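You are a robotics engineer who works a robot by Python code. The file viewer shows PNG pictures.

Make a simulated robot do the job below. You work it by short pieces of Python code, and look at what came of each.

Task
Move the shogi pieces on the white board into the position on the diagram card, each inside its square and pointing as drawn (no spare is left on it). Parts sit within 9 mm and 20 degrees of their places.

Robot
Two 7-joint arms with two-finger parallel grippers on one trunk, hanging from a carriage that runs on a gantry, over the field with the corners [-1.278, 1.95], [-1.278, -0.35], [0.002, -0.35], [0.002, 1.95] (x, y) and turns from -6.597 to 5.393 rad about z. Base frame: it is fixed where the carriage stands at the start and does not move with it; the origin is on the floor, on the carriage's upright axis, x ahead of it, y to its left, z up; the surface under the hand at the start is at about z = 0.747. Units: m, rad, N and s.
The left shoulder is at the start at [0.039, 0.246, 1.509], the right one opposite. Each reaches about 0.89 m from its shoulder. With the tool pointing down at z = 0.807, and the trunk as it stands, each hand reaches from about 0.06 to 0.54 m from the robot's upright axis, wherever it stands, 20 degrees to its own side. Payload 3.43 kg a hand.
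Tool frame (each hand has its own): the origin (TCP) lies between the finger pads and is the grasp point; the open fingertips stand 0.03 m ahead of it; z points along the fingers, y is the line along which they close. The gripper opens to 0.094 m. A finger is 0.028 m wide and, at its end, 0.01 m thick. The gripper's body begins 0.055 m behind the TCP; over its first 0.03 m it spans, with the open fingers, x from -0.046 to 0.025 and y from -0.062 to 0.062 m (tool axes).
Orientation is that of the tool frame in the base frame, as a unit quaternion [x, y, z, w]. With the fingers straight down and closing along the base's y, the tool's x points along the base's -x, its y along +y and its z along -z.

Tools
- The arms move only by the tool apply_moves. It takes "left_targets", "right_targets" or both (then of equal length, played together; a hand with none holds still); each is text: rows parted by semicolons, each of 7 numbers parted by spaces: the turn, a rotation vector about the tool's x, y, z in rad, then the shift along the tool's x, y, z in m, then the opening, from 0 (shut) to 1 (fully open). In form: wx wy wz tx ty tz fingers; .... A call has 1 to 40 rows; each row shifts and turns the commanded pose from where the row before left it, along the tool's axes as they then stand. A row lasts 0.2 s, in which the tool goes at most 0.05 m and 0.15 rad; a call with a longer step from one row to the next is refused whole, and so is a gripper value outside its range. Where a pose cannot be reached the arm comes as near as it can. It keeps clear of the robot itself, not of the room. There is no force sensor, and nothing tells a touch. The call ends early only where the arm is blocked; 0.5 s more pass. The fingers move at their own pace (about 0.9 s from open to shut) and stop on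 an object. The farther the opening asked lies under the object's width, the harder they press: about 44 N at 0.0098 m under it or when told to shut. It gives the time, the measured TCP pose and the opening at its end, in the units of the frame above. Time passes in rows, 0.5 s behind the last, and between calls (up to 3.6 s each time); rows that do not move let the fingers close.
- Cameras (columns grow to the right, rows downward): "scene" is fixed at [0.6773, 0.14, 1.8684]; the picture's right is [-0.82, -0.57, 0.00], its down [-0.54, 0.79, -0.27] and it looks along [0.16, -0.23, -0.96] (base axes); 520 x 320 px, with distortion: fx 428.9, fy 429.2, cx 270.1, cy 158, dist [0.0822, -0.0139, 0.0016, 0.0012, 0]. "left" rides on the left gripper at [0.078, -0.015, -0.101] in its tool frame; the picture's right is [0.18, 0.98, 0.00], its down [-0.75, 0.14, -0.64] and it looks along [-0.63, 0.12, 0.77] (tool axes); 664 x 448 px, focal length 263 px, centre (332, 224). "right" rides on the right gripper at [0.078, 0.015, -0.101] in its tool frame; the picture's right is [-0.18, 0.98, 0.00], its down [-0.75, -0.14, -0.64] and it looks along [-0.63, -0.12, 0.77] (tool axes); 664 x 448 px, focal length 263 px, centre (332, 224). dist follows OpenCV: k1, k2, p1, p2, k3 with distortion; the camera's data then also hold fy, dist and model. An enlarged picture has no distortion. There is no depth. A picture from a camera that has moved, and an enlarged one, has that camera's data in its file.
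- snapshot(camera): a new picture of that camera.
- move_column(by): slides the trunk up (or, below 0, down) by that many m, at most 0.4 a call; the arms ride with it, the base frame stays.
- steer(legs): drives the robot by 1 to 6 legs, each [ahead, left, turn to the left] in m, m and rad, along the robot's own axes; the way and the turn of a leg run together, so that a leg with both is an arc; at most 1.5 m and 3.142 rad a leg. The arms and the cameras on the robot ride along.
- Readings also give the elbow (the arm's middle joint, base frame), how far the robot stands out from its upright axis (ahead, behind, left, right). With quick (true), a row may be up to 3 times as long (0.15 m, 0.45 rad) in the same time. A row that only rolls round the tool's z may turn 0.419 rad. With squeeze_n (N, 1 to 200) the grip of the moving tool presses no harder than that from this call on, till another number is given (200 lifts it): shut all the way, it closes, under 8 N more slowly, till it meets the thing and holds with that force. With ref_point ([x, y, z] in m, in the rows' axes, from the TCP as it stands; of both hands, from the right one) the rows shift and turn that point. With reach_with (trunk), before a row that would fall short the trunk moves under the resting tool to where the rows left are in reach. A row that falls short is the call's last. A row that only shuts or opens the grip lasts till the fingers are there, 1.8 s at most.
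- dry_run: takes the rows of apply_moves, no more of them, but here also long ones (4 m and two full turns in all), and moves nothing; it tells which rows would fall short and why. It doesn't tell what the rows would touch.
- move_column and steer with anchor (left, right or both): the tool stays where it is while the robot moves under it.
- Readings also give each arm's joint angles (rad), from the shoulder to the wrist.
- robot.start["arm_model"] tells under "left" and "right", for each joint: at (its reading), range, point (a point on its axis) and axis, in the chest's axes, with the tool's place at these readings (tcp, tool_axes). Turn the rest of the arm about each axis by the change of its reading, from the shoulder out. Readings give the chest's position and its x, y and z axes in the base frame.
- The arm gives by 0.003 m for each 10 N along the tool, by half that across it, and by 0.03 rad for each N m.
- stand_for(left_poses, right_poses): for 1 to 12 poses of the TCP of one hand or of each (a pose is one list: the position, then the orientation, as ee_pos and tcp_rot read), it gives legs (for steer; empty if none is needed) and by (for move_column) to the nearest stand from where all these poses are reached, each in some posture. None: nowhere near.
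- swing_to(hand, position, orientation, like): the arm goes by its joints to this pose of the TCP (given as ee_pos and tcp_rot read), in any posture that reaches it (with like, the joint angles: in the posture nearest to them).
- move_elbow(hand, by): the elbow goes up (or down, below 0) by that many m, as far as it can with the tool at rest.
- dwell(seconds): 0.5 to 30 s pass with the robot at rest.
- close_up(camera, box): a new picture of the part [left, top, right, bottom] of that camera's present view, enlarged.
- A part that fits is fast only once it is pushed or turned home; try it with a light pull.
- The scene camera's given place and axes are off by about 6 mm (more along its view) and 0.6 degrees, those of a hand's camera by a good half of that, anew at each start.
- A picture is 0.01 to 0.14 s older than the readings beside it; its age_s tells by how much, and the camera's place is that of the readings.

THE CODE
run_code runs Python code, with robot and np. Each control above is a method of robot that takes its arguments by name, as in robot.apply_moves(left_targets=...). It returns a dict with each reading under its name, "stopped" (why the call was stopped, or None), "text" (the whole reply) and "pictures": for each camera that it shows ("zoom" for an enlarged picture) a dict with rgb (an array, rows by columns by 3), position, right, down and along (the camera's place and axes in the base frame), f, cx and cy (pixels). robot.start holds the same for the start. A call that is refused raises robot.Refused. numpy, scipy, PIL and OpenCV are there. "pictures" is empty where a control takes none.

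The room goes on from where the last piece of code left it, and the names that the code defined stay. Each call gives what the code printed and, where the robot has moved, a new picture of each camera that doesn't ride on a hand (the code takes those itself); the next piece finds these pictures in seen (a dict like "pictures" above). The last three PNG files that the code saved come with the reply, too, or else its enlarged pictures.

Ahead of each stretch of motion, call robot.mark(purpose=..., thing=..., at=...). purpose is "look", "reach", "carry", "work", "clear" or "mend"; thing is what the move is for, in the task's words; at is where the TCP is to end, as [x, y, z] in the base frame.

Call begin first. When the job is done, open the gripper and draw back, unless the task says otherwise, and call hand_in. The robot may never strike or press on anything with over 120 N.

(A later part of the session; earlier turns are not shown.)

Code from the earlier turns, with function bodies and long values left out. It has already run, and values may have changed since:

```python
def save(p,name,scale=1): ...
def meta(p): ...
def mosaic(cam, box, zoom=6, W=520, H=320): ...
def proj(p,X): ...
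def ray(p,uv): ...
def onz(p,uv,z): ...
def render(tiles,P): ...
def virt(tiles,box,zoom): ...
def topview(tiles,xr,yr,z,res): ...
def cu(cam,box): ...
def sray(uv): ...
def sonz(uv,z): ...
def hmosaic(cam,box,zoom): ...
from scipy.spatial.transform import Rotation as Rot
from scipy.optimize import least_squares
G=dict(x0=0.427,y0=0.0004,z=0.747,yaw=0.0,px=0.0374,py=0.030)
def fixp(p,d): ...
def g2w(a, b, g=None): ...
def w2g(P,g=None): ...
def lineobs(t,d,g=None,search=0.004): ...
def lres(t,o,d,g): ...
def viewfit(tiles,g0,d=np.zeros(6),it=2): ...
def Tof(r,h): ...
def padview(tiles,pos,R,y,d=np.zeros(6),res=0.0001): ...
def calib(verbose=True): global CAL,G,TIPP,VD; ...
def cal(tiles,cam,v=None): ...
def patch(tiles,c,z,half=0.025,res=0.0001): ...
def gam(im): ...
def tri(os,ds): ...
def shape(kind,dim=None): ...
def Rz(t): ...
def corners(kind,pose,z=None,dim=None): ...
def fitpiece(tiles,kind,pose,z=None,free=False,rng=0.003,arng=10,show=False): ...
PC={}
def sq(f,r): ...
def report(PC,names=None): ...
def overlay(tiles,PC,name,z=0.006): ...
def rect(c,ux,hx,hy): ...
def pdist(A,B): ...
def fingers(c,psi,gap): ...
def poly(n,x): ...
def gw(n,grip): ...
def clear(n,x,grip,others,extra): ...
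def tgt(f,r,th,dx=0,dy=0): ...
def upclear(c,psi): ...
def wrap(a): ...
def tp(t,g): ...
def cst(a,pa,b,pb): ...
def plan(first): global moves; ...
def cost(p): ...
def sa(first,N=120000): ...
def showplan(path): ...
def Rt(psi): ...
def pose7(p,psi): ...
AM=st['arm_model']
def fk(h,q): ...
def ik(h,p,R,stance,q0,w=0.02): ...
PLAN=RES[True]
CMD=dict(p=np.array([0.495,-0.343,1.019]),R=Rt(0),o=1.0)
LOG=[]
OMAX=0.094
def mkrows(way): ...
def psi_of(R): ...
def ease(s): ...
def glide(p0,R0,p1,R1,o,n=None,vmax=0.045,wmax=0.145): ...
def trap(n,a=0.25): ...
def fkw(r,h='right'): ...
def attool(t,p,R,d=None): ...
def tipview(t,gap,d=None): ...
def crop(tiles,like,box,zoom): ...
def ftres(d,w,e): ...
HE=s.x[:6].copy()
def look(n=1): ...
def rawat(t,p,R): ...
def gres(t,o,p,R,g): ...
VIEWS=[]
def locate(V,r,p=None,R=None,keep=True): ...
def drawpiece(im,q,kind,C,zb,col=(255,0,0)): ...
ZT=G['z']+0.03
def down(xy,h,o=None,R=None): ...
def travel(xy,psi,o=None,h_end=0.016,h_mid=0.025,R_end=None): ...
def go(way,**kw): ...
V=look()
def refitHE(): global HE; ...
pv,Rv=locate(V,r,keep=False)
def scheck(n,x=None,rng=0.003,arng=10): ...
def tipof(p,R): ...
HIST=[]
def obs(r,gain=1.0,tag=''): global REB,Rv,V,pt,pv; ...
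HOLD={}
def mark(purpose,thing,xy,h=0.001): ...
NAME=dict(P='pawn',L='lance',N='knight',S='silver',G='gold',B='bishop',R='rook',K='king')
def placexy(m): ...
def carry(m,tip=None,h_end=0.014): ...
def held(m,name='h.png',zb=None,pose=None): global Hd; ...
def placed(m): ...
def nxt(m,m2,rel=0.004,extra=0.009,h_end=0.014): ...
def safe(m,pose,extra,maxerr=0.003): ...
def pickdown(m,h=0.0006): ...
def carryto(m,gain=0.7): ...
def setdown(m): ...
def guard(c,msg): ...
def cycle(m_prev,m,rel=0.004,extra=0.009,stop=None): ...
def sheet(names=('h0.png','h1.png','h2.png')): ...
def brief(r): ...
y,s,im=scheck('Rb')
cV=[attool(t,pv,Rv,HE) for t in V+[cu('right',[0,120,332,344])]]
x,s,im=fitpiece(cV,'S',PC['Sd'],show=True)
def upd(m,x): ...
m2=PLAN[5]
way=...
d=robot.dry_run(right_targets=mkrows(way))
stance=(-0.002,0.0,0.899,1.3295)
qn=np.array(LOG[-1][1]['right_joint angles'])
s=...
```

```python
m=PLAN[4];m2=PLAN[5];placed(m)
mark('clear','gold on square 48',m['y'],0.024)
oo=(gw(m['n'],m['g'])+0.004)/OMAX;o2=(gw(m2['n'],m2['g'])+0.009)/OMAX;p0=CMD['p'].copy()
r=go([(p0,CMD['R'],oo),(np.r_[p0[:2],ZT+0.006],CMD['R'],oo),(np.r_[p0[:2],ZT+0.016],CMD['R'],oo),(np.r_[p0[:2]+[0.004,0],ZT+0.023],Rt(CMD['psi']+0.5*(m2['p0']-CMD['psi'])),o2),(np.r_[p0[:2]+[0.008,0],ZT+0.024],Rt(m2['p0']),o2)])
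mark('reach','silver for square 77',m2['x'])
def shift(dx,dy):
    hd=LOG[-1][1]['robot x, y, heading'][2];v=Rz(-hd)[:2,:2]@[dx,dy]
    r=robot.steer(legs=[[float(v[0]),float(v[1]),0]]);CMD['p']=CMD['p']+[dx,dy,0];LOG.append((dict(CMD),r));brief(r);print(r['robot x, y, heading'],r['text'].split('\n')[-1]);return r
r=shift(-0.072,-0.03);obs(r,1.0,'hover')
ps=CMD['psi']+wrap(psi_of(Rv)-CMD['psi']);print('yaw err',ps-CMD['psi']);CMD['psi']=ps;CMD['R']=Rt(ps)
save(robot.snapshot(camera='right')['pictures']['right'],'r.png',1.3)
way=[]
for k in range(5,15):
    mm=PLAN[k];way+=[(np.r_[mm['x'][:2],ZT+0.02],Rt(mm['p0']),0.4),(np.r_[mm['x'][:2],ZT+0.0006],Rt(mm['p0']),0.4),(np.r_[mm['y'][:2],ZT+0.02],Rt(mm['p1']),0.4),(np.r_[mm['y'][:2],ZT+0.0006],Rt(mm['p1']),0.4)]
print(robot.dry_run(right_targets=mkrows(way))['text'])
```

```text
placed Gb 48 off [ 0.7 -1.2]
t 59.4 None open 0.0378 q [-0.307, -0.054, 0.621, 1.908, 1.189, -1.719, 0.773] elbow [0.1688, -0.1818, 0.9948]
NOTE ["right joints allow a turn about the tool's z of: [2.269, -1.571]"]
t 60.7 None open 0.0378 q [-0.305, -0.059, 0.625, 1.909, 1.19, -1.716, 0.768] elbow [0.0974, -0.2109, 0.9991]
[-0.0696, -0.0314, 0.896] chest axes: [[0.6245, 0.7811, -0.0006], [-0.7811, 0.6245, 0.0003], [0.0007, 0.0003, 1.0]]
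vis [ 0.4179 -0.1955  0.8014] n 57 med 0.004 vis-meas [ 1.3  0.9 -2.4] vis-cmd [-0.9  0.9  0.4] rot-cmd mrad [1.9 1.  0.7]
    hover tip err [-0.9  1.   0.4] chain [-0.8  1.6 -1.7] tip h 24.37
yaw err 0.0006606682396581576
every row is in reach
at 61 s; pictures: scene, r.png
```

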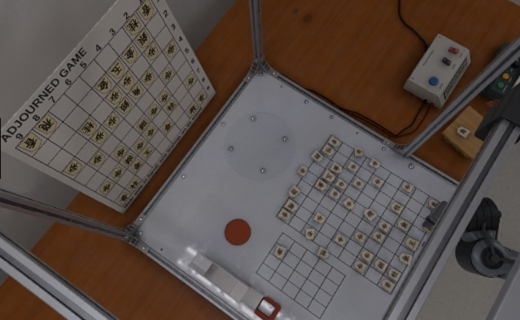

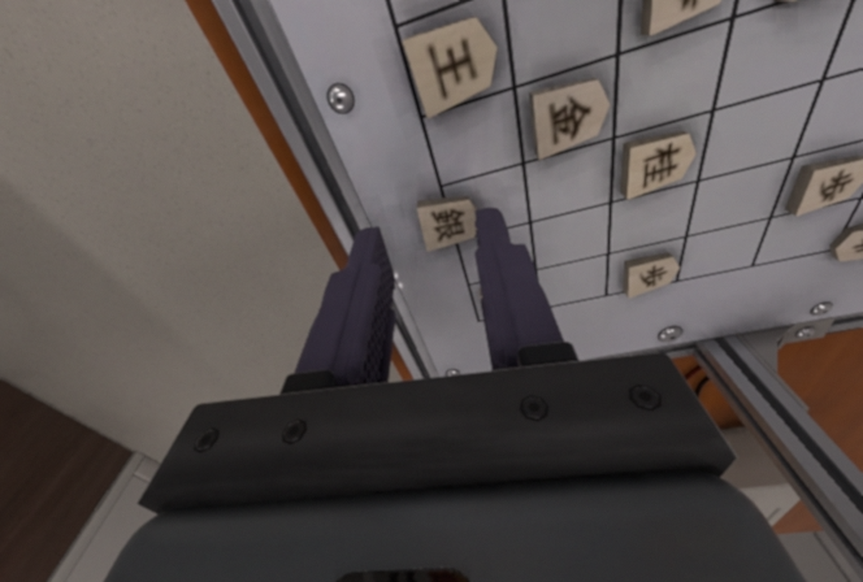

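```python
m=PLAN[5];m['y']=tgt(7,7,0,-2.0)
p0=CMD['p'];way=[(np.r_[p0[:2]+0.5*(m['x'][:2]-p0[:2]),ZT+0.021],Rt(m['p0']),CMD['o'])]+[(np.r_[m['x'][:2],ZT+h],Rt(m['p0']),CMD['o']) for h in(0.015,0.007,0.002,0.0007)]
r=go(way);obs(r,0.5,'pick');held(m,'h0.png',pose=m['x'])
guard(pt[2]-ZT<0.0018 and np.linalg.norm(pt[:2]-m['x'][:2])<0.003,'pick off')
r=carryto(m);guard(abs(r['right_opening']-gw(m['n'],m['g'])+0.0008)<0.0012,'grip');guard(np.linalg.norm(pt[:2]-placexy(m))<0.003,'hover off')
setdown(m)
```

```text
t 61.9 None open 0.0378 q [-0.187, -0.126, 0.745, 1.812, 1.168, -1.614, 0.649] elbow [0.1052, -0.1694, 0.9929]
NOTE ["right joints allow a turn about the tool's z of: [2.443, -1.396]"]
vis [ 0.4267 -0.1964  0.7774] n 39 med 0.009 vis-meas [ 0.7 -0.3 -2.7] vis-cmd [ 0.3  0.6 -0.3] rot-cmd mrad [ 2.8 -0.   1.3]
    pick tip err [ 0.3  0.7 -0.3] chain [-0.6  2.3 -2. ] tip h 0.35
t 64.6 None open 0.0276 q [0.017, 0.093, 0.433, 1.564, 1.094, -1.663, 0.935] elbow [0.2035, -0.1507, 0.9941]
NOTE ["right joints allow a turn about the tool's z of: [2.269, -5.76]"]
vis [ 0.5213 -0.0726  0.7906] n 88 med 0.007 vis-meas [ 1.6 -0.3 -3.3] vis-cmd [ 3.3  1.8 -0.4] rot-cmd mrad [ 5.8 -0.7  0. ]
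    hover tip err [ 3.3  2.  -0.4] chain [ 2.6  3.9 -2.3] tip h 13.57
   opening-width -0.9
Traceback (most recent call last):
  File "code45", line 5, in <module>
    r=carryto(m);guard(abs(r['right_opening']-gw(m['n'],m['g'])+0.0008)<0.0012,'grip');guard(np.linalg.norm(pt[:2]-placexy(m))<0.003,'hover off')
                                                                                       ~~~~~^^^^^^^^^^^^^^^^^^^^^^^^^^^^^^^^^^^^^^^^^^^^^^^^^^^^^
  File "code40", line 2, in guard
    if not c: raise RuntimeError(msg)
              ^^^^^^^^^^^^^^^^^^^^^^^
RuntimeError: hover off
at 65 s; pictures: scene, h0.png, h1.png
```

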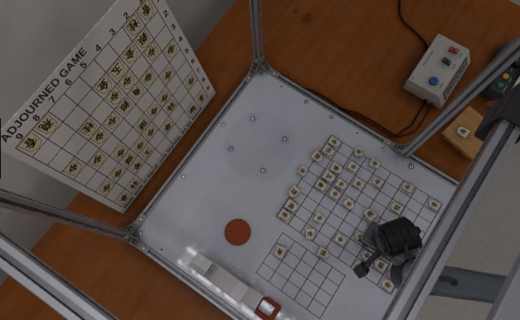

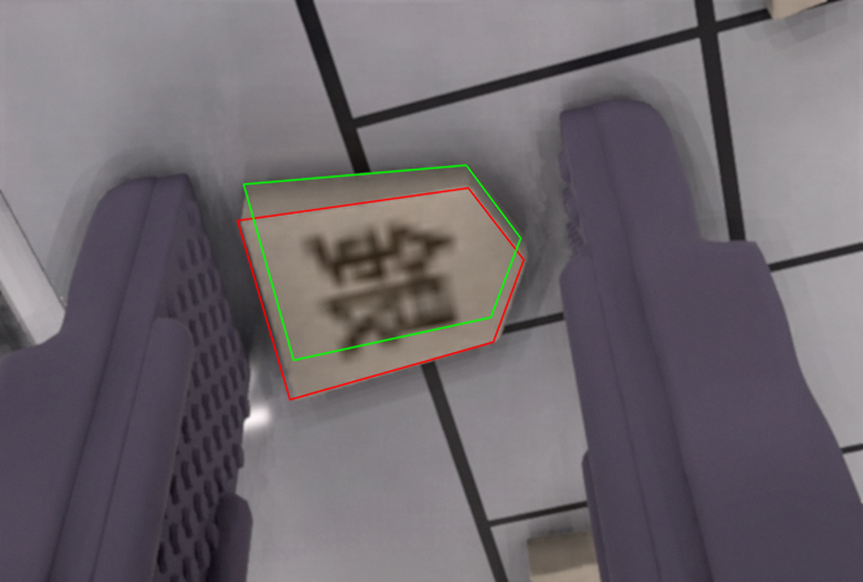

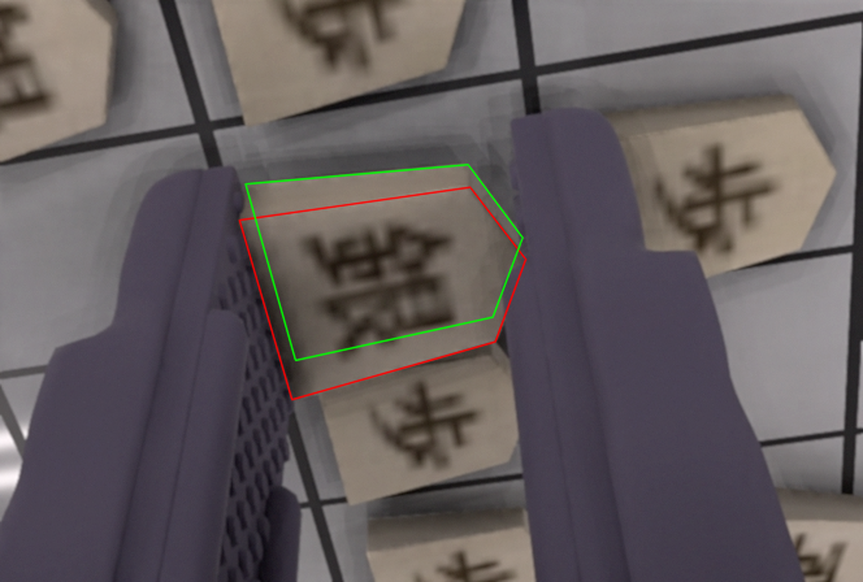

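```python
e0=pt.copy();obs(r,0,'again');print((pt-e0)*1000)
for h in HIST: print(h[0],h[1].round(3),round(np.degrees(h[2])),(h[3]*1000).round(1))
```

```text
vis [ 0.5213 -0.0726  0.7906] n 88 med 0.008 vis-meas [ 1.6 -0.3 -3.3] vis-cmd [ 1.   0.4 -0.1] rot-cmd mrad [ 5.8 -0.7  0. ]
    again tip err [ 1.   0.6 -0.1] chain [ 2.6  3.9 -2.3] tip h 13.57
[-0.00027781 -0.00061878  0.00092938]
hover [ 0.584 -0.22   0.791] 6 [ 0.8  1.3 -1.8]
bottom [ 0.583 -0.222  0.778] 6 [ 0.3 -0.  -1.6]
hover [ 0.593 -0.226  0.79 ] -90 [-1.  -0.1 -2.4]
bottom [ 0.593 -0.226  0.778] -90 [-1.3 -0.3 -1.4]
hover [ 0.497 -0.209  0.791] -44 [-0.2  0.9 -2. ]
pick [ 0.498 -0.209  0.778] -44 [ 0.3  0.7 -1.8]
hover [ 0.745 -0.047  0.792] -90 [ 0.6 -0.5 -0.7]
set [ 0.744 -0.046  0.778] -90 [ 0.1 -0.1 -0.7]
hover [ 0.616 -0.076  0.791] -68 [ 1.1 -1.  -0.5]
pick [ 0.614 -0.075  0.777] -68 [-0.8 -0.2 -1. ]
hover [ 0.519 -0.194  0.792] -90 [-0.6 -0.6 -0.3]
set [ 0.519 -0.194  0.777] -90 [-1.5 -0.1 -0.1]
hover [ 0.444 -0.163  0.791] -89 [ 0.   2.2 -0.6]
pick [ 0.443 -0.167  0.777] -89 [-0.4  0.8 -0.8]
hover [ 0.482 -0.166  0.789] -90 [-0.3  1.3 -2.9]
set [ 0.483 -0.167  0.777] -90 [ 0.4  0.  -1.9]
hover [ 0.418 -0.195  0.801] -96 [-0.8  1.6 -1.7]
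pick [ 0.427 -0.196  0.777] -96 [-0.6  2.3 -2. ]
hover [ 0.521 -0.072  0.791] -90 [ 2.6  3.9 -2.3]
again [ 0.521 -0.072  0.791] -90 [ 2.6  3.9 -2.3]
at 65 s; pictures: 253_zoom.png, 254_zoom.png, 255_zoom.png
```

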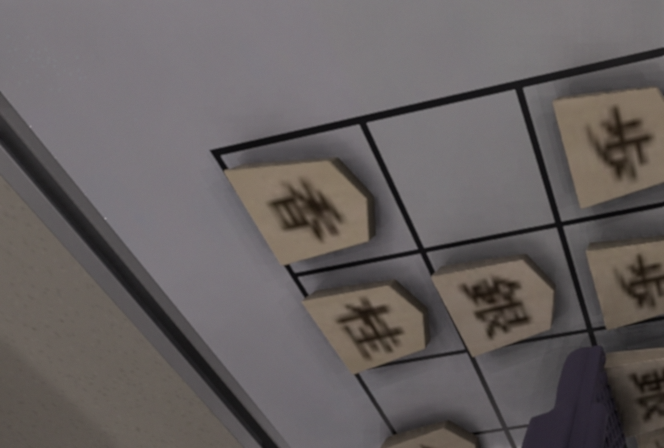

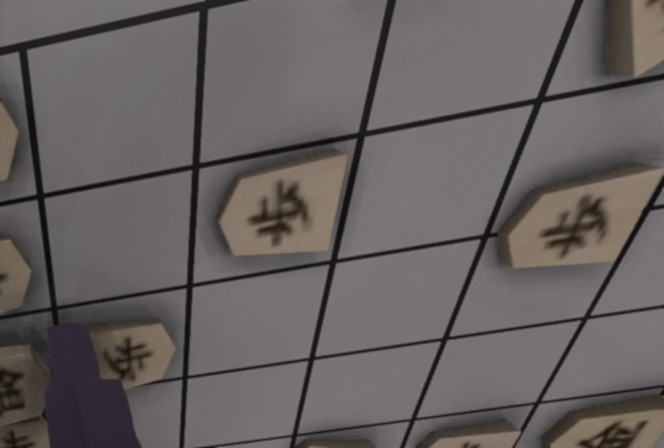

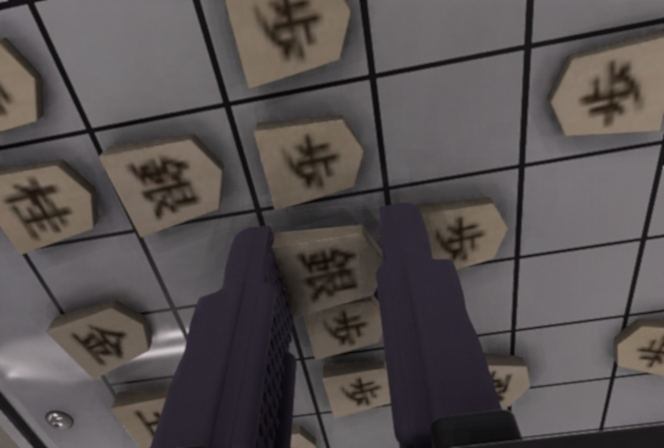

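```python
def lower(xy,hs,R=None,o=None): return [(np.r_[xy,ZT+h],CMD['R'] if R is None else R,CMD['o'] if o is None else o) for h in hs]
r=go(lower(placexy(m),(0.0125,0.010,0.009)));obs(r,1.0,'low')
guard(np.linalg.norm(pt[:2]-placexy(m))<0.0022,'off')
r=go(lower(placexy(m),(0.006,0.002,HOLD['h']-0.0003)));obs(r,0.5,'set');held(m,'h2.png')
```

```text
t 65.5 None open 0.0276 q [0.009, 0.075, 0.449, 1.571, 1.094, -1.649, 0.923] elbow [0.1963, -0.1514, 0.9938]
NOTE ["right joints allow a turn about the tool's z of: [2.269, -5.934]"]
vis [ 0.5167 -0.0756  0.787 ] n 70 med 0.005 vis-meas [ 1.1  0.2 -3.5] vis-cmd [-1.2 -1.2  1. ] rot-cmd mrad [ 6.5 -2.1 -0.7]
    low tip err [-1.2 -1.   1. ] chain [ 0.4  2.4 -1.2] tip h 9.99
t 66.5 None open 0.0276 q [0.038, 0.045, 0.49, 1.536, 1.073, -1.602, 0.901] elbow [0.1949, -0.1379, 0.9918]
NOTE ["right joints allow a turn about the tool's z of: [2.443, -5.934]"]
vis [ 0.5189 -0.075   0.7775] n 72 med 0.005 vis-meas [ 1.4 -0.7 -2.4] vis-cmd [ 0.9 -0.5  0.4] rot-cmd mrad [ 6.5 -1.9 -0.3]
    set tip err [ 1.  -0.3  0.4] chain [ 1.4  2.  -0.7] tip h 0.50
at 67 s; pictures: scene, h2.png
```

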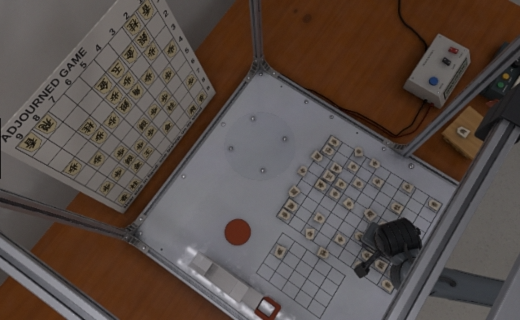

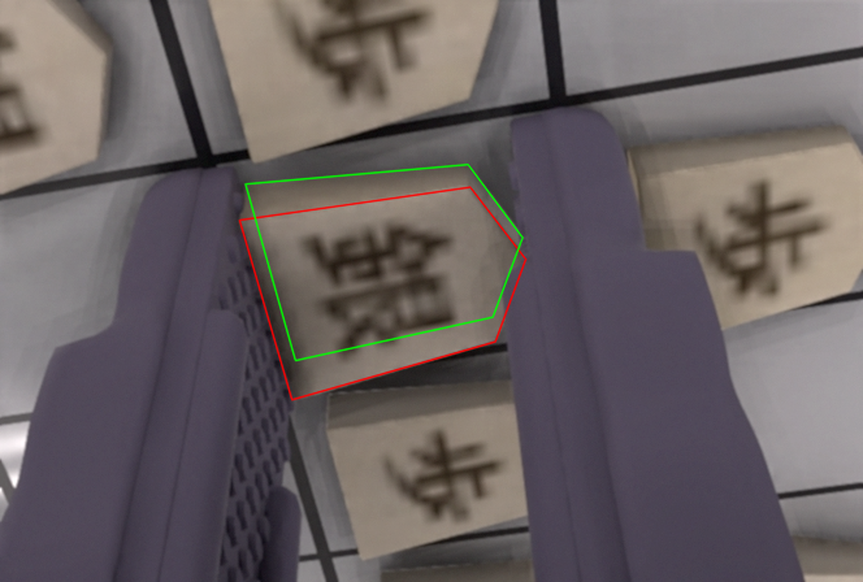

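```python
_go=go
def go(way,**kw):
    import io,contextlib
    buf=io.StringIO()
    with contextlib.redirect_stdout(buf): r=_go(way,**kw)
    for l in buf.getvalue().split('\n'):
        if l and not (l.startswith('NOTE') and l.count("', '")+l.count('", ')==0 and 'joints allow' in l): print(l)
    return r
cycle(PLAN[5],PLAN[6],rel=0.0025,extra=0.008);m=PLAN[6]
ims=[]
for n in ('Sd','P76','Gb','Nb'):
    y,s,im=scheck(n);ims.append(im)
    if s>3.5: PC[n]=y
save(np.hstack(ims),'c.png')
```

```text
placed Sd 77 off [-1.  -0.3]
t 68.2 None open 0.0379 q [0.12, 0.147, 0.665, 1.41, 1.096, -1.621, 0.944] elbow [0.2394, -0.1457, 1.0018]
vis [ 0.5685 -0.1426  0.7897] n 95 med 0.009 vis-meas [ 1.9 -0.4 -2.5] vis-cmd [ 1.  -1.9 -1.3] rot-cmd mrad [4.6 0.5 0.3]
    hover tip err [ 0.9 -1.7 -1.3] chain [ 1.9  0.4 -2.2] tip h 12.72
   clearance 4.7 P57
t 69.3 None open 0.0379 q [0.148, 0.113, 0.703, 1.382, 1.073, -1.562, 0.932] elbow [0.2371, -0.1288, 1.0029]
vis [ 0.5661 -0.1396  0.7775] n 71 med 0.009 vis-meas [-0.1 -0.6 -2.9] vis-cmd [-1.4  1.1 -0.2] rot-cmd mrad [ 1.  -1.2 -1.8]
    pick tip err [-1.4  1.2 -0.2] chain [ 0.2  2.1 -2. ] tip h 0.44
t 71.8 None open 0.0287 q [-0.208, -0.056, 0.78, 1.808, 1.115, -1.691, 0.578] elbow [0.1191, -0.1907, 0.9914]
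vis [ 0.444  -0.2235  0.7932] n 63 med 0.005 vis-meas [ 1.9 -0.3 -2.7] vis-cmd [-0.9  0.8  2.2] rot-cmd mrad [ 0.3  1.  -0.8]
    hover tip err [-0.9  0.8  2.2] chain [0.  2.4 0.3] tip h 16.19
   opening-width -0.7
   clearance 4.8 L19
t 72.8 None open 0.0287 q [-0.143, -0.093, 0.85, 1.758, 1.098, -1.623, 0.517] elbow [0.1208, -0.1695, 0.9936]
vis [ 0.4451 -0.2248  0.7775] n 43 med 0.008 vis-meas [ 1.3 -0.6 -1.8] vis-cmd [ 0.2 -0.5  0.3] rot-cmd mrad [-0.7  2.2 -1. ]
    set tip err [ 0.1 -0.5  0.3] chain [ 0.4  1.6 -0.1] tip h 0.44
Sd d mm [0.4 0.4] d deg 0.6 score 4.86
P76 d mm [-0.1  0.2] d deg 0.1 score 4.59
Gb d mm [-0.   1.2] d deg 0.3 score 4.29
Nb d mm [-0.   0.2] d deg 0.5 score 4.50
at 73 s; pictures: scene, h1.png, h2.png, c.png
```

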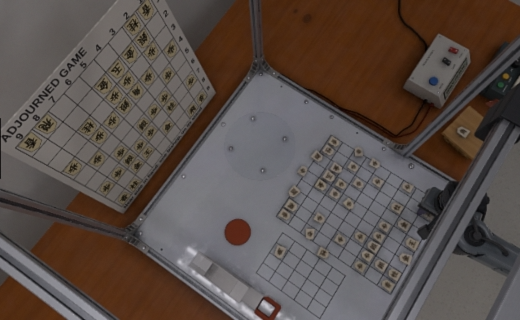

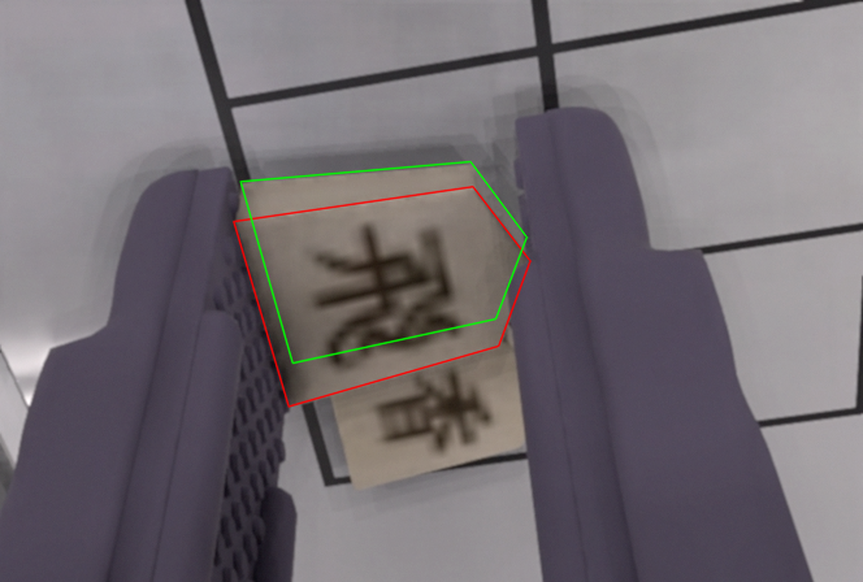

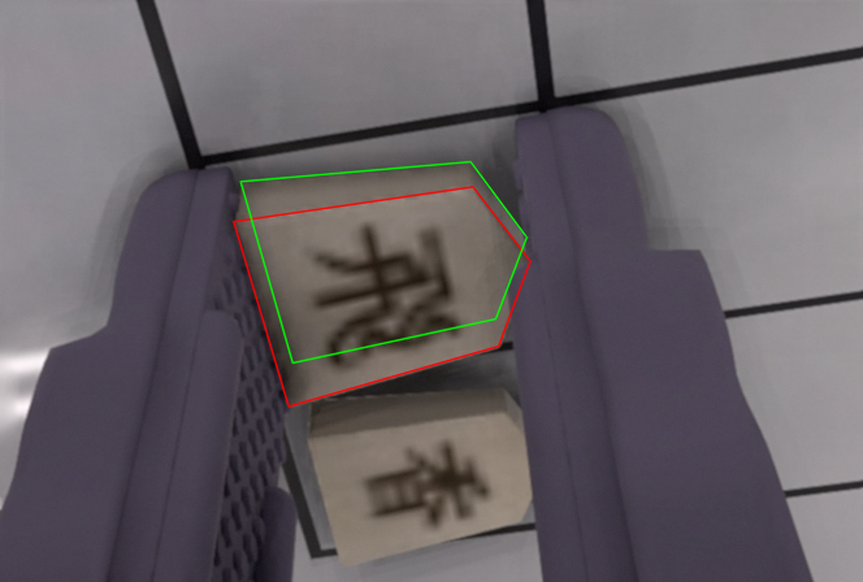

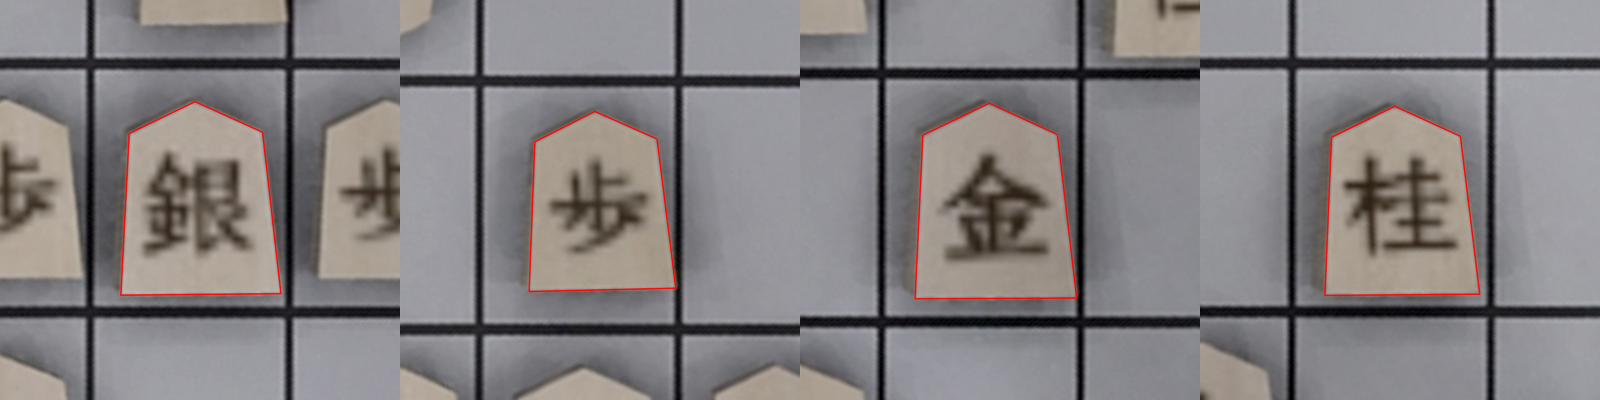

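```python
def gx(m):
    if 'gx' in m: return m['gx']
    return m['x'][:2]-(0.003*np.array([np.cos(m['x'][2]),np.sin(m['x'][2])]) if m['g']=='s' else 0)
def bulge(way,dy):
    idx=[i for i,w in enumerate(way) if w[0][2]-ZT>0.0165 or i==len(way)-1];p0=way[0][0][:2];p1=way[-1][0][:2];L=np.linalg.norm(p1-p0);out=[]
    for w in way:
        s=np.linalg.norm(w[0][:2]-p0)/L;out.append((w[0]+[0,dy*4*s*(1-s),0],w[1],w[2]))
    return out
def armcheck(way):
    r=LOG[-1][1];q=np.array(r['right_joint angles']);st_=(*r['chest position'][:2],r['robot x, y, heading'][2],r['chest position'][2]);best={}
    def dist(p): return np.hypot(max(0.560-p[0],0,p[0]-0.583),max(-0.347-p[1],0,p[1]+0.327))
    for p,R,o in way:
        q,e,P=ik('right',p,R,st_,q)
        c=dict(fore=min(dist(P[3]+(P[4]-P[3])*s) for s in np.linspace(0,1,12))-0.04,j5=dist(P[4])-0.04,j6=dist(P[5])-0.05,hand=upclear(p,psi_of(R)))
        for k in c: best[k]=min(best.get(k,1),c[k])
    print('   upright clearance',{k:round(v*1000) for k,v in best.items()},'q end',q.round(2));return min(best.values())
def nxt(m,m2,rel=0.004,extra=0.009,h_end=0.014,dy=0):
    oo=(gw(m['n'],m['g'])+rel)/OMAX
    w0=[(CMD['p'].copy(),CMD['R'],oo)];o_=CMD['o'];CMD['o']=oo
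    way=w0+travel(gx(m2),m2['p0'],(gw(m2['n'],m2['g'])+extra)/OMAX,h_end=h_end);CMD['o']=o_
    if dy: way=bulge(way,dy)
    guard(armcheck(way)>0.015,'upright')
    d=robot.dry_run(right_targets=mkrows(way))['text'];guard('every row' in d,d)
    placed(m);mark('reach',NAME[m2['n'][0]]+' for square '+m2['t'],gx(m2))
    return go(way)
def pickdown(m,h=0.0007):
    safe(m,np.r_[gx(m),m['x'][2]],CMD['o']*OMAX-gw(m['n'],m['g']))
    r=go(down(gx(m),h));obs(r,0.5,'pick');held(m,'h0.png',pose=m['x']);return r
def carryto(m,gain=0.6,dy=0):
    o_=CMD['o'];way=carry(m);CMD['o']=o_
    if dy: way=bulge(way,dy)
    guard(armcheck(way)>0.015,'upright')
    d=robot.dry_run(right_targets=mkrows(way))['text'];guard('every row' in d,d)
    r=go(way);obs(r,gain,'hover');held(m,'h1.png');print('   opening-width %.1f'%((r['right_opening']-gw(m['n'],m['g']))*1000));return r
def cycle(m_prev,m,rel=0.004,extra=0.009,stop=None,dy=0):
    r=nxt(m_prev,m,rel,extra,dy=dy);guard(r['stopped'] is None,'stopped');obs(r,0.6,'hover')
    guard(np.linalg.norm(pt[:2]-gx(m))<0.004,'hover off')
    if stop=='hover': return
    r=pickdown(m);guard(pt[2]-ZT<0.0018 and np.linalg.norm(pt[:2]-gx(m))<0.0025,'pick off')
    r=carryto(m);guard(abs(r['right_opening']-gw(m['n'],m['g'])+0.001)<0.0014,'grip')
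    guard(np.linalg.norm(pt[:2]-placexy(m))<0.004,'hover off')
    if stop=='carry': return
    setdown(m)
cycle(PLAN[6],PLAN[7],dy=0.025,stop='carry');m=PLAN[7]
```

```text
upright clearance {'fore': 74, 'j5': 75, 'j6': 46, 'hand': 23} q end [ 0.32  0.43  1.03  0.93  0.54 -1.44  0.26]
placed Ra 29 off [ 0.1 -0.5]
t 75.7 None open 0.0335 q [0.325, 0.433, 1.035, 0.93, 0.559, -1.445, 0.229] elbow [0.3453, -0.1673, 1.0537]
vis [ 0.676  -0.2703  0.7893] n 46 med 0.008 vis-meas [ 1.1 -1.2 -3.3] vis-cmd [ 0.6 -2.  -1.7] rot-cmd mrad [ 5.2  2.9 -1.2]
    hover tip err [ 0.5 -1.8 -1.7] chain [ 0.8  0.1 -2. ] tip h 12.25
   clearance 9.0 P14
t 76.8 None open 0.0335 q [0.337, 0.429, 1.047, 0.89, 0.545, -1.403, 0.236] elbow [0.3466, -0.1659, 1.055]
vis [ 0.6753 -0.2671  0.7773] n 40 med 0.006 vis-meas [ 0.3 -1.4 -2.9] vis-cmd [-0.2  1.2 -0.4] rot-cmd mrad [ 3.2  1.7 -2.4]
    pick tip err [-0.2  1.3 -0.4] chain [ 0.4  2.1 -1.7] tip h 0.32
   upright clearance {'fore': 76, 'j5': 76, 'j6': 48, 'hand': 35} q end [ 0.02  0.05  0.94  1.57  0.26 -1.63 -0.3 ]
t 80.3 None open 0.0212 q [0.021, 0.045, 0.946, 1.583, 0.262, -1.634, -0.318] elbow [0.1961, -0.1565, 0.9927]
vis [ 0.554  -0.1941  0.7918] n 97 med 0.008 vis-meas [ 1.5 -1.8 -1.6] vis-cmd [0.9 1.1 0.8] rot-cmd mrad [ 8.1 -1.9  2.7]
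    hover tip err [0.9 1.4 0.8] chain [ 1.5  2.8 -0.7] tip h 14.75
   opening-width -0.8
at 80 s; pictures: scene, h0.png, h1.png
```

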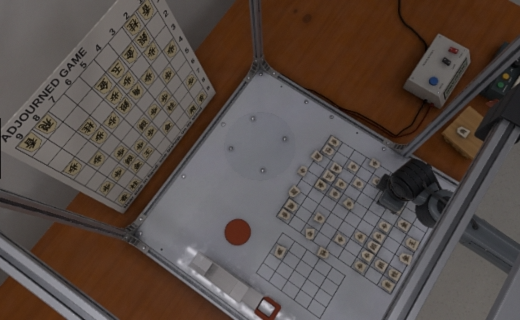

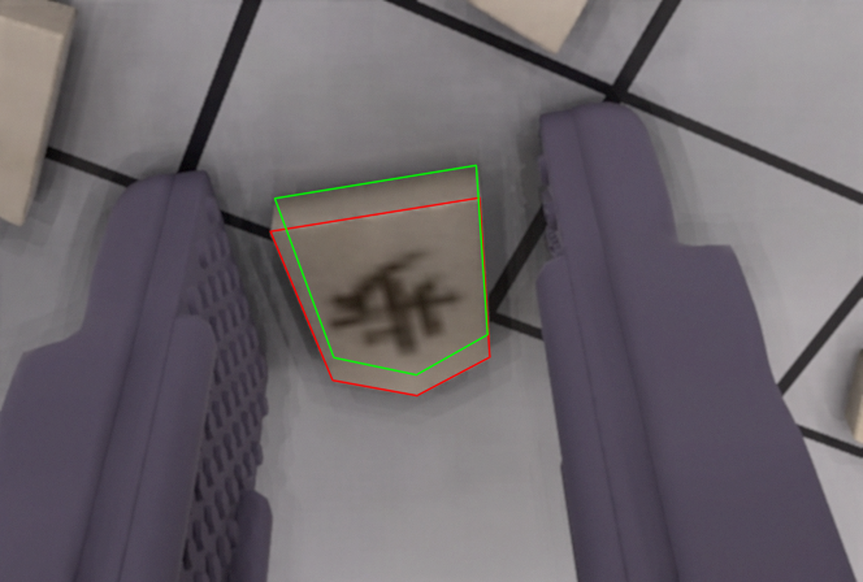

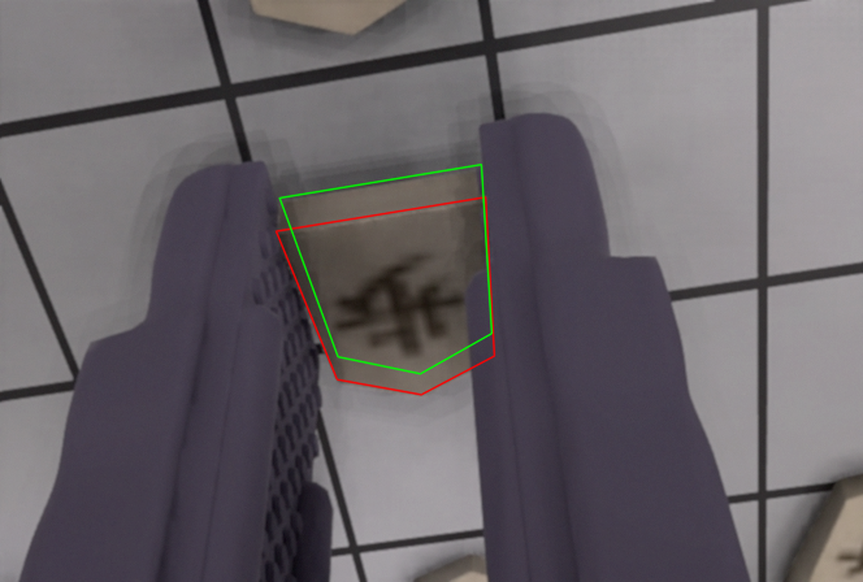

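```python
setdown(m)
cycle(PLAN[7],PLAN[8]);m=PLAN[8]
```

```text
clearance 9.1 Pf
t 81.3 None open 0.0212 q [0.028, 0.038, 0.958, 1.545, 0.258, -1.593, -0.321] elbow [0.1944, -0.1549, 0.9944]
vis [ 0.5521 -0.1953  0.7774] n 74 med 0.005 vis-meas [ 1.2 -0.2 -2.3] vis-cmd [-0.9 -0.   0.3] rot-cmd mrad [ 6.7 -1.9  0.3]
    set tip err [-0.9  0.2  0.3] chain [ 0.2  2.4 -0.7] tip h 0.34
   upright clearance {'fore': 136, 'j5': 136, 'j6': 82, 'hand': 70} q end [-0.12 -0.04  0.49  1.75  0.36 -1.63 -0.01]
placed Pd 36 off [-0.9  0.2]
t 83.8 None open 0.033 q [-0.126, -0.04, 0.489, 1.777, 0.354, -1.649, -0.005] elbow [0.136, -0.1658, 0.9897]
vis [ 0.4784 -0.0469  0.794 ] n 57 med 0.007 vis-meas [ 1.2 -0.1 -2.4] vis-cmd [-0.1 -0.9  3. ] rot-cmd mrad [ 3.9 -2.  -0. ]
    hover tip err [-0.  -0.7  3. ] chain [0.6 1.6 2.1] tip h 17.00
   clearance 6.4 L99
t 84.9 None open 0.033 q [-0.115, -0.056, 0.504, 1.731, 0.347, -1.604, -0.017] elbow [0.137, -0.1577, 0.9871]
vis [ 0.4782 -0.0464  0.778 ] n 35 med 0.010 vis-meas [ 1.3 -0.6 -2.1] vis-cmd [-0.2 -0.3  0.2] rot-cmd mrad [ 5.1 -1.1  0.7]
    pick tip err [-0.2 -0.2  0.2] chain [0.4 1.7 1.1] tip h 0.93
   upright clearance {'fore': 182, 'j5': 182, 'j6': 142, 'hand': 130} q end [ 0.02  0.05  0.79  1.57  0.29 -1.62 -0.18]
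t 87.2 None open 0.0232 q [0.028, 0.045, 0.796, 1.576, 0.284, -1.63, -0.19] elbow [0.1957, -0.1526, 0.9935]
vis [ 0.5558 -0.1363  0.7899] n 101 med 0.011 vis-meas [ 1.8 -0.2 -2.3] vis-cmd [ 1.6 -1.1 -1.2] rot-cmd mrad [ 4.2 -1.2  3.1]
    hover tip err [ 1.6 -0.9 -1.2] chain [ 2.2  0.9 -0.1] tip h 12.82
   opening-width -0.8
   clearance 12.5 P67
t 88.3 None open 0.0232 q [0.031, 0.035, 0.801, 1.546, 0.281, -1.593, -0.192] elbow [0.1977, -0.1478, 0.9929]
vis [ 0.554  -0.1357  0.7777] n 70 med 0.008 vis-meas [ 1.2 -0.2 -3. ] vis-cmd [-0.1 -0.5  0. ] rot-cmd mrad [ 3.9 -1.9  2.6]
    set tip err [-0.1 -0.4  0. ] chain [1.4 0.9 0.4] tip h 0.66
at 88 s; pictures: scene, h0.png, h1.png, h2.png
```

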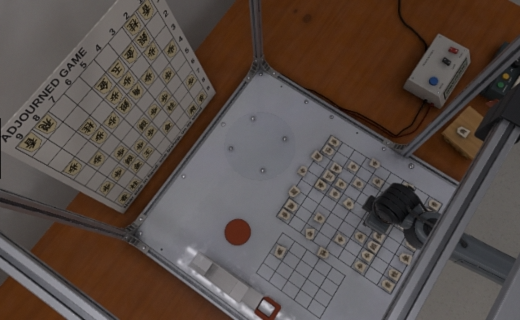

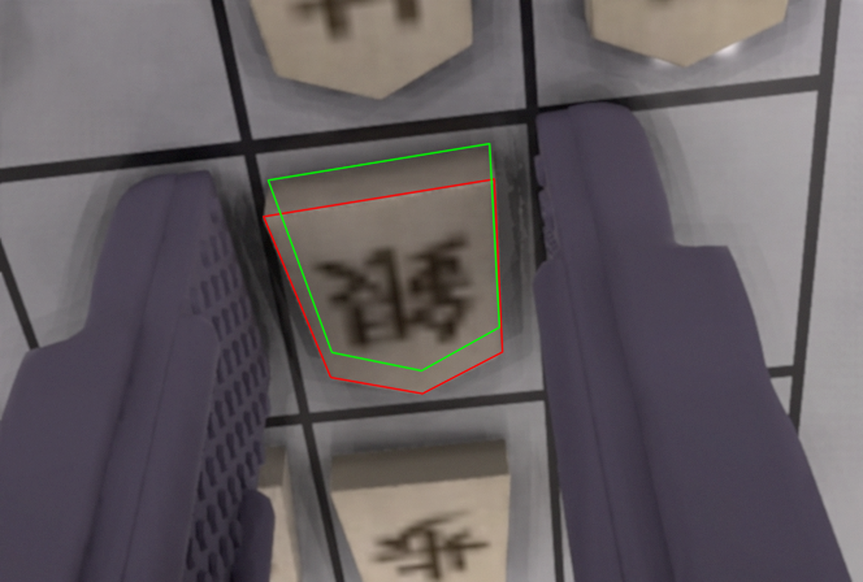

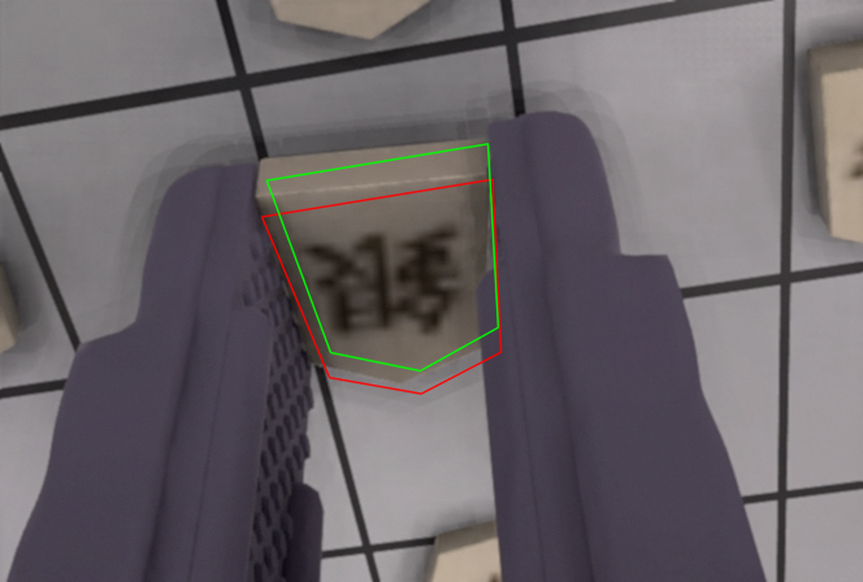

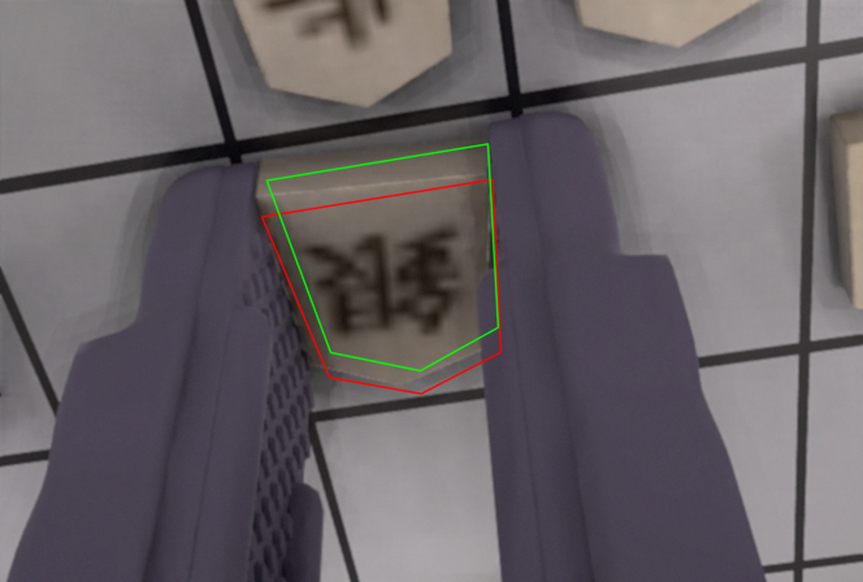

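```python
m2=PLAN[9];x=m2['x'];out=[]
for ex in (0.005,0.006,0.007,0.008):
  for dl in np.arange(-0.002,0.0021,0.0005):
    for da in (-0.003,-0.002,-0.001):
      for dp in np.radians([-6,-4,-2,0,2,4]):
        ps=x[2]+dp;c=x[:2]+da*np.array([np.cos(x[2]),np.sin(x[2])])+dl*np.array([-np.sin(x[2]),np.cos(x[2])])
        F=fingers(c,ps,gw('Ga','s')+ex);ds=[min(pdist(f,poly(n,PC[n])) for f in F) for n in('Ga','Ka','N89')]
        out.append((round(min(ds)*1000,2),ex,round(dl,4),da,round(np.degrees(dp)),np.round(np.array(ds)*1000,1).tolist()))
for o in sorted(out,reverse=True)[:6]: print(o)
print([o for o in sorted(out,reverse=True) if o[4]==0][:4])
```

```text
(np.float64(2.47), 0.008, np.float64(0.002), -0.001, 2, [2.5, 2.5, 7.9])
(np.float64(2.47), 0.007, np.float64(0.002), -0.001, 4, [2.5, 2.8, 8.0])
(np.float64(2.47), 0.007, np.float64(0.0015), -0.001, 2, [2.5, 2.5, 8.9])
(np.float64(2.47), 0.006, np.float64(0.0015), -0.001, 4, [2.5, 2.8, 9.0])
(np.float64(2.47), 0.006, np.float64(0.001), -0.001, 2, [2.5, 2.5, 9.9])
(np.float64(2.47), 0.005, np.float64(0.001), -0.001, 4, [2.5, 2.8, 10.0])
[(np.float64(2.26), 0.008, np.float64(0.0015), -0.001, 0, [2.5, 2.3, 8.8]), (np.float64(2.26), 0.007, np.float64(0.001), -0.001, 0, [2.5, 2.3, 9.8]), (np.float64(2.26), 0.006, np.float64(0.0005), -0.001, 0, [2.5, 2.3, 10.8]), (np.float64(2.26), 0.005, np.float64(0.0), -0.001, 0, [2.5, 2.3, 11.8])]
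at 88 s; pictures: none, as the robot has not moved
```

```python
m=PLAN[9];x=m['x'];m['gx']=x[:2]-0.001*np.array([np.cos(x[2]),np.sin(x[2])])+0.001*np.array([-np.sin(x[2]),np.cos(x[2])])
r=nxt(PLAN[8],m,extra=0.007,h_end=0.0115);obs(r,0.7,'hover');guard(pt[2]-ZT>0.008,'low')
if np.linalg.norm(pt[:2]-gx(m))>0.0016:
    r=go(lower(gx(m),(0.0105,0.0095)));obs(r,0.8,'low');guard(np.linalg.norm(pt[:2]-gx(m))<0.0018,'off')
r=pickdown(m);guard(pt[2]-ZT<0.0018 and np.linalg.norm(pt[:2]-gx(m))<0.0025,'pick off')
r=carryto(m)
y,s,im=scheck('Sc');save(im,'c.png')
```

```text
upright clearance {'fore': 182, 'j5': 182, 'j6': 142, 'hand': 130} q end [-0.23 -0.15  0.61  1.88  0.25 -1.61 -0.2 ]
placed Sc 56 off [-0.1 -0.4]
t 90.8 None open 0.0309 q [-0.239, -0.161, 0.609, 1.902, 0.244, -1.614, -0.199] elbow [0.0841, -0.169, 0.9953]
vis [ 0.4364 -0.0934  0.7883] n 39 med 0.013 vis-meas [ 1.2  0.1 -2.6] vis-cmd [-2.   0.5 -0.2] rot-cmd mrad [ 3.3 -0.4 -0. ]
    hover tip err [-1.9  0.6 -0.2] chain [-0.5  1.6  0.1] tip h 11.27
t 91.4 None open 0.0309 q [-0.232, -0.161, 0.618, 1.89, 0.243, -1.613, -0.204] elbow [0.0861, -0.17, 0.9944]
vis [ 0.4385 -0.0944  0.786 ] n 39 med 0.006 vis-meas [ 2.3 -1.  -2.3] vis-cmd [ 0.1 -0.6 -0.5] rot-cmd mrad [ 3.7  0.5 -1.6]
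    low tip err [ 0.1 -0.5 -0.5] chain [ 0.2  1.  -0.3] tip h 9.01
   clearance 2.3 Ka
t 92.4 None open 0.031 q [-0.229, -0.164, 0.614, 1.866, 0.243, -1.587, -0.202] elbow [0.0854, -0.1682, 0.9966]
vis [ 0.4377 -0.0919  0.7773] n 27 med 0.005 vis-meas [ 2.  -0.9 -3.1] vis-cmd [-0.7  1.9 -0.4] rot-cmd mrad [ 4.  -0.8 -0.9]
    pick tip err [-0.7  2.1 -0.4] chain [-0.5  3.1 -0.6] tip h 0.28
   upright clearance {'fore': 258, 'j5': 258, 'j6': 213, 'hand': 190} q end [-0.13 -0.06  0.57  1.77  0.34 -1.63 -0.02]
t 94.3 None open 0.0231 q [-0.127, -0.061, 0.578, 1.775, 0.335, -1.639, -0.023] elbow [0.1306, -0.1642, 0.9924]
vis [ 0.482  -0.0756  0.7897] n 65 med 0.009 vis-meas [ 2.1  0.  -2.4] vis-cmd [ 0.7 -0.5 -1.3] rot-cmd mrad [3.4 1.2 0.7]
    hover tip err [ 0.6 -0.4 -1.3] chain [ 0.5  1.7 -1.7] tip h 12.69
   opening-width -1.1
Sc d mm [-1.9 -0.4] d deg -4.3 score 4.64
at 94 s; pictures: scene, h0.png, h1.png, c.png
```

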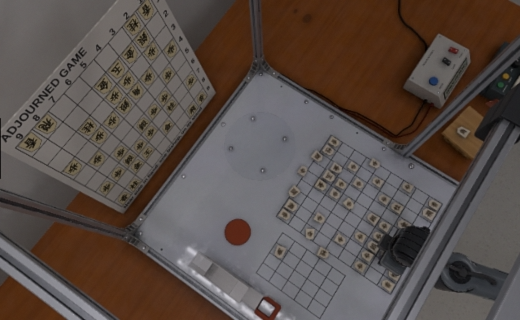

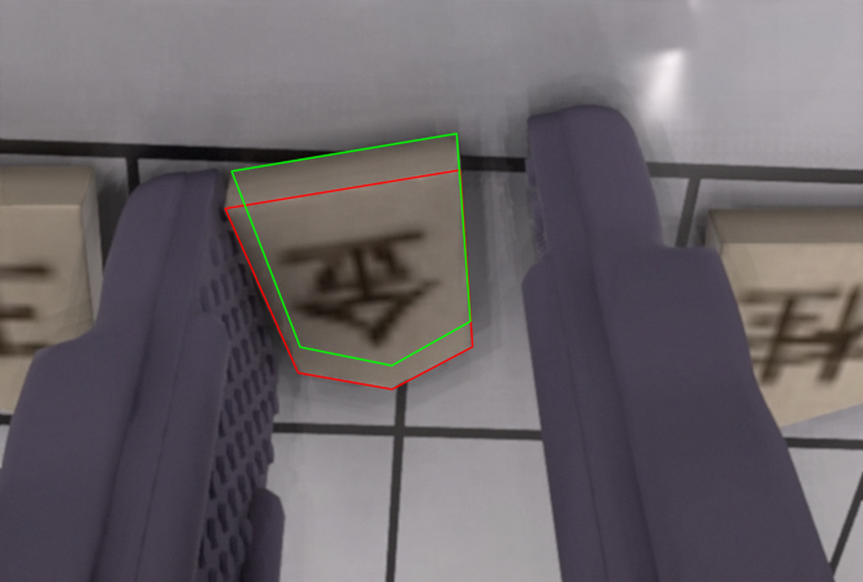

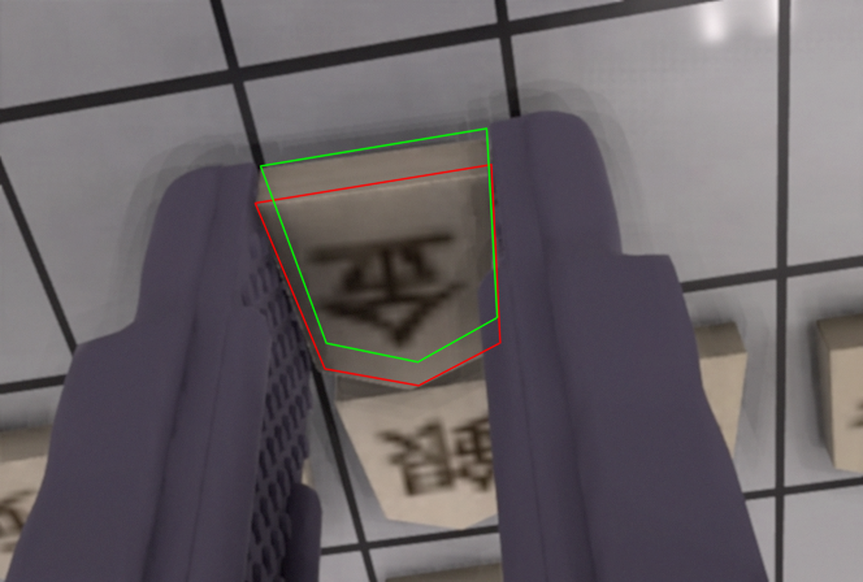

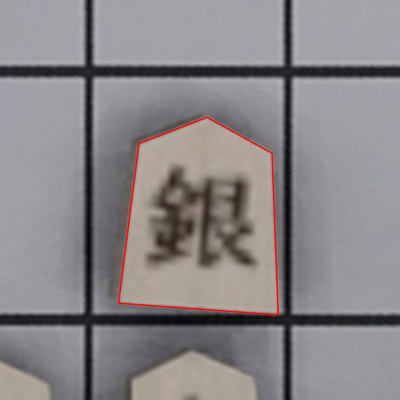

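```python
PC['Sc']=y
m['p1']+=np.radians(3);HOLD['along']+=0.0007;m['y']=tgt(7,8,0,0,0.5);CMD_R=Rt(m['p1'])
r=go(down(placexy(m),HOLD['h']-0.0002,R=CMD_R));obs(r,0.5,'set');held(m,'h2.png')
cycle(PLAN[9],PLAN[10],stop='carry');m=PLAN[10]
ims=[]
for n in ('Ga','Ka'):
    y,s,im=scheck(n);ims.append(im)
    if s>3.8: PC[n]=y
save(np.hstack(ims),'c.png')
```

```text
t 95.4 None open 0.0231 q [-0.122, -0.073, 0.588, 1.742, 0.311, -1.602, -0.059] elbow [0.1316, -0.1586, 0.9924]
vis [ 0.481  -0.0741  0.7773] n 49 med 0.009 vis-meas [ 1.5  0.1 -3.2] vis-cmd [0.4 0.6 0.2] rot-cmd mrad [ 2.8  0.5 -2.5]
    set tip err [0.4 0.7 0.2] chain [ 0.6  2.6 -1. ] tip h 0.28
   upright clearance {'fore': 219, 'j5': 228, 'j6': 209, 'hand': 194} q end [ 0.36  0.27  0.65  1.05  0.23 -1.49 -0.06]
placed Ga 78 off [0.4 1.2]
t 98.3 None open 0.0284 q [0.36, 0.267, 0.656, 1.066, 0.234, -1.513, -0.066] elbow [0.3159, -0.1126, 1.0367]
vis [ 0.6691 -0.0592  0.7917] n 65 med 0.004 vis-meas [ 2.8 -1.1 -1.7] vis-cmd [-0.5 -0.2  0.7] rot-cmd mrad [4.9 4.4 3.5]
    hover tip err [-0.6 -0.1  0.7] chain [-0.2  2.2 -0.5] tip h 14.66
   clearance 7.3 Pb
t 99.3 None open 0.0284 q [0.375, 0.272, 0.665, 1.007, 0.225, -1.464, -0.066] elbow [0.3193, -0.1084, 1.0402]
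vis [ 0.671  -0.0591  0.778 ] n 50 med 0.007 vis-meas [ 0.5 -0.6 -3.8] vis-cmd [ 1.4 -0.1  0.2] rot-cmd mrad [4.8 1.2 4. ]
    pick tip err [1.3 0.1 0.2] chain [ 1.4  2.3 -0.5] tip h 0.94
   upright clearance {'fore': 213, 'j5': 217, 'j6': 207, 'hand': 190} q end [ 0.26  0.21  0.68  1.22  0.26 -1.55 -0.07]
t 101.4 None open 0.0213 q [0.25, 0.199, 0.688, 1.243, 0.255, -1.559, -0.075] elbow [0.2787, -0.1246, 1.0187]
vis [ 0.6364 -0.0759  0.7904] n 83 med 0.007 vis-meas [ 2.1 -0.9 -2.7] vis-cmd [-0.2 -0.6 -0.6] rot-cmd mrad [ 5.7 -2.7  3.9]
    hover tip err [-0.2 -0.4 -0.6] chain [ 0.5  1.8 -1.2] tip h 13.37
   opening-width -0.7
Ga d mm [-0.1 -0.5] d deg 1.0 score 4.59
Ka d mm [-2.5  4.5] d deg -9.6 score 0.64
at 101 s; pictures: scene, h0.png, h1.png, c.png
```

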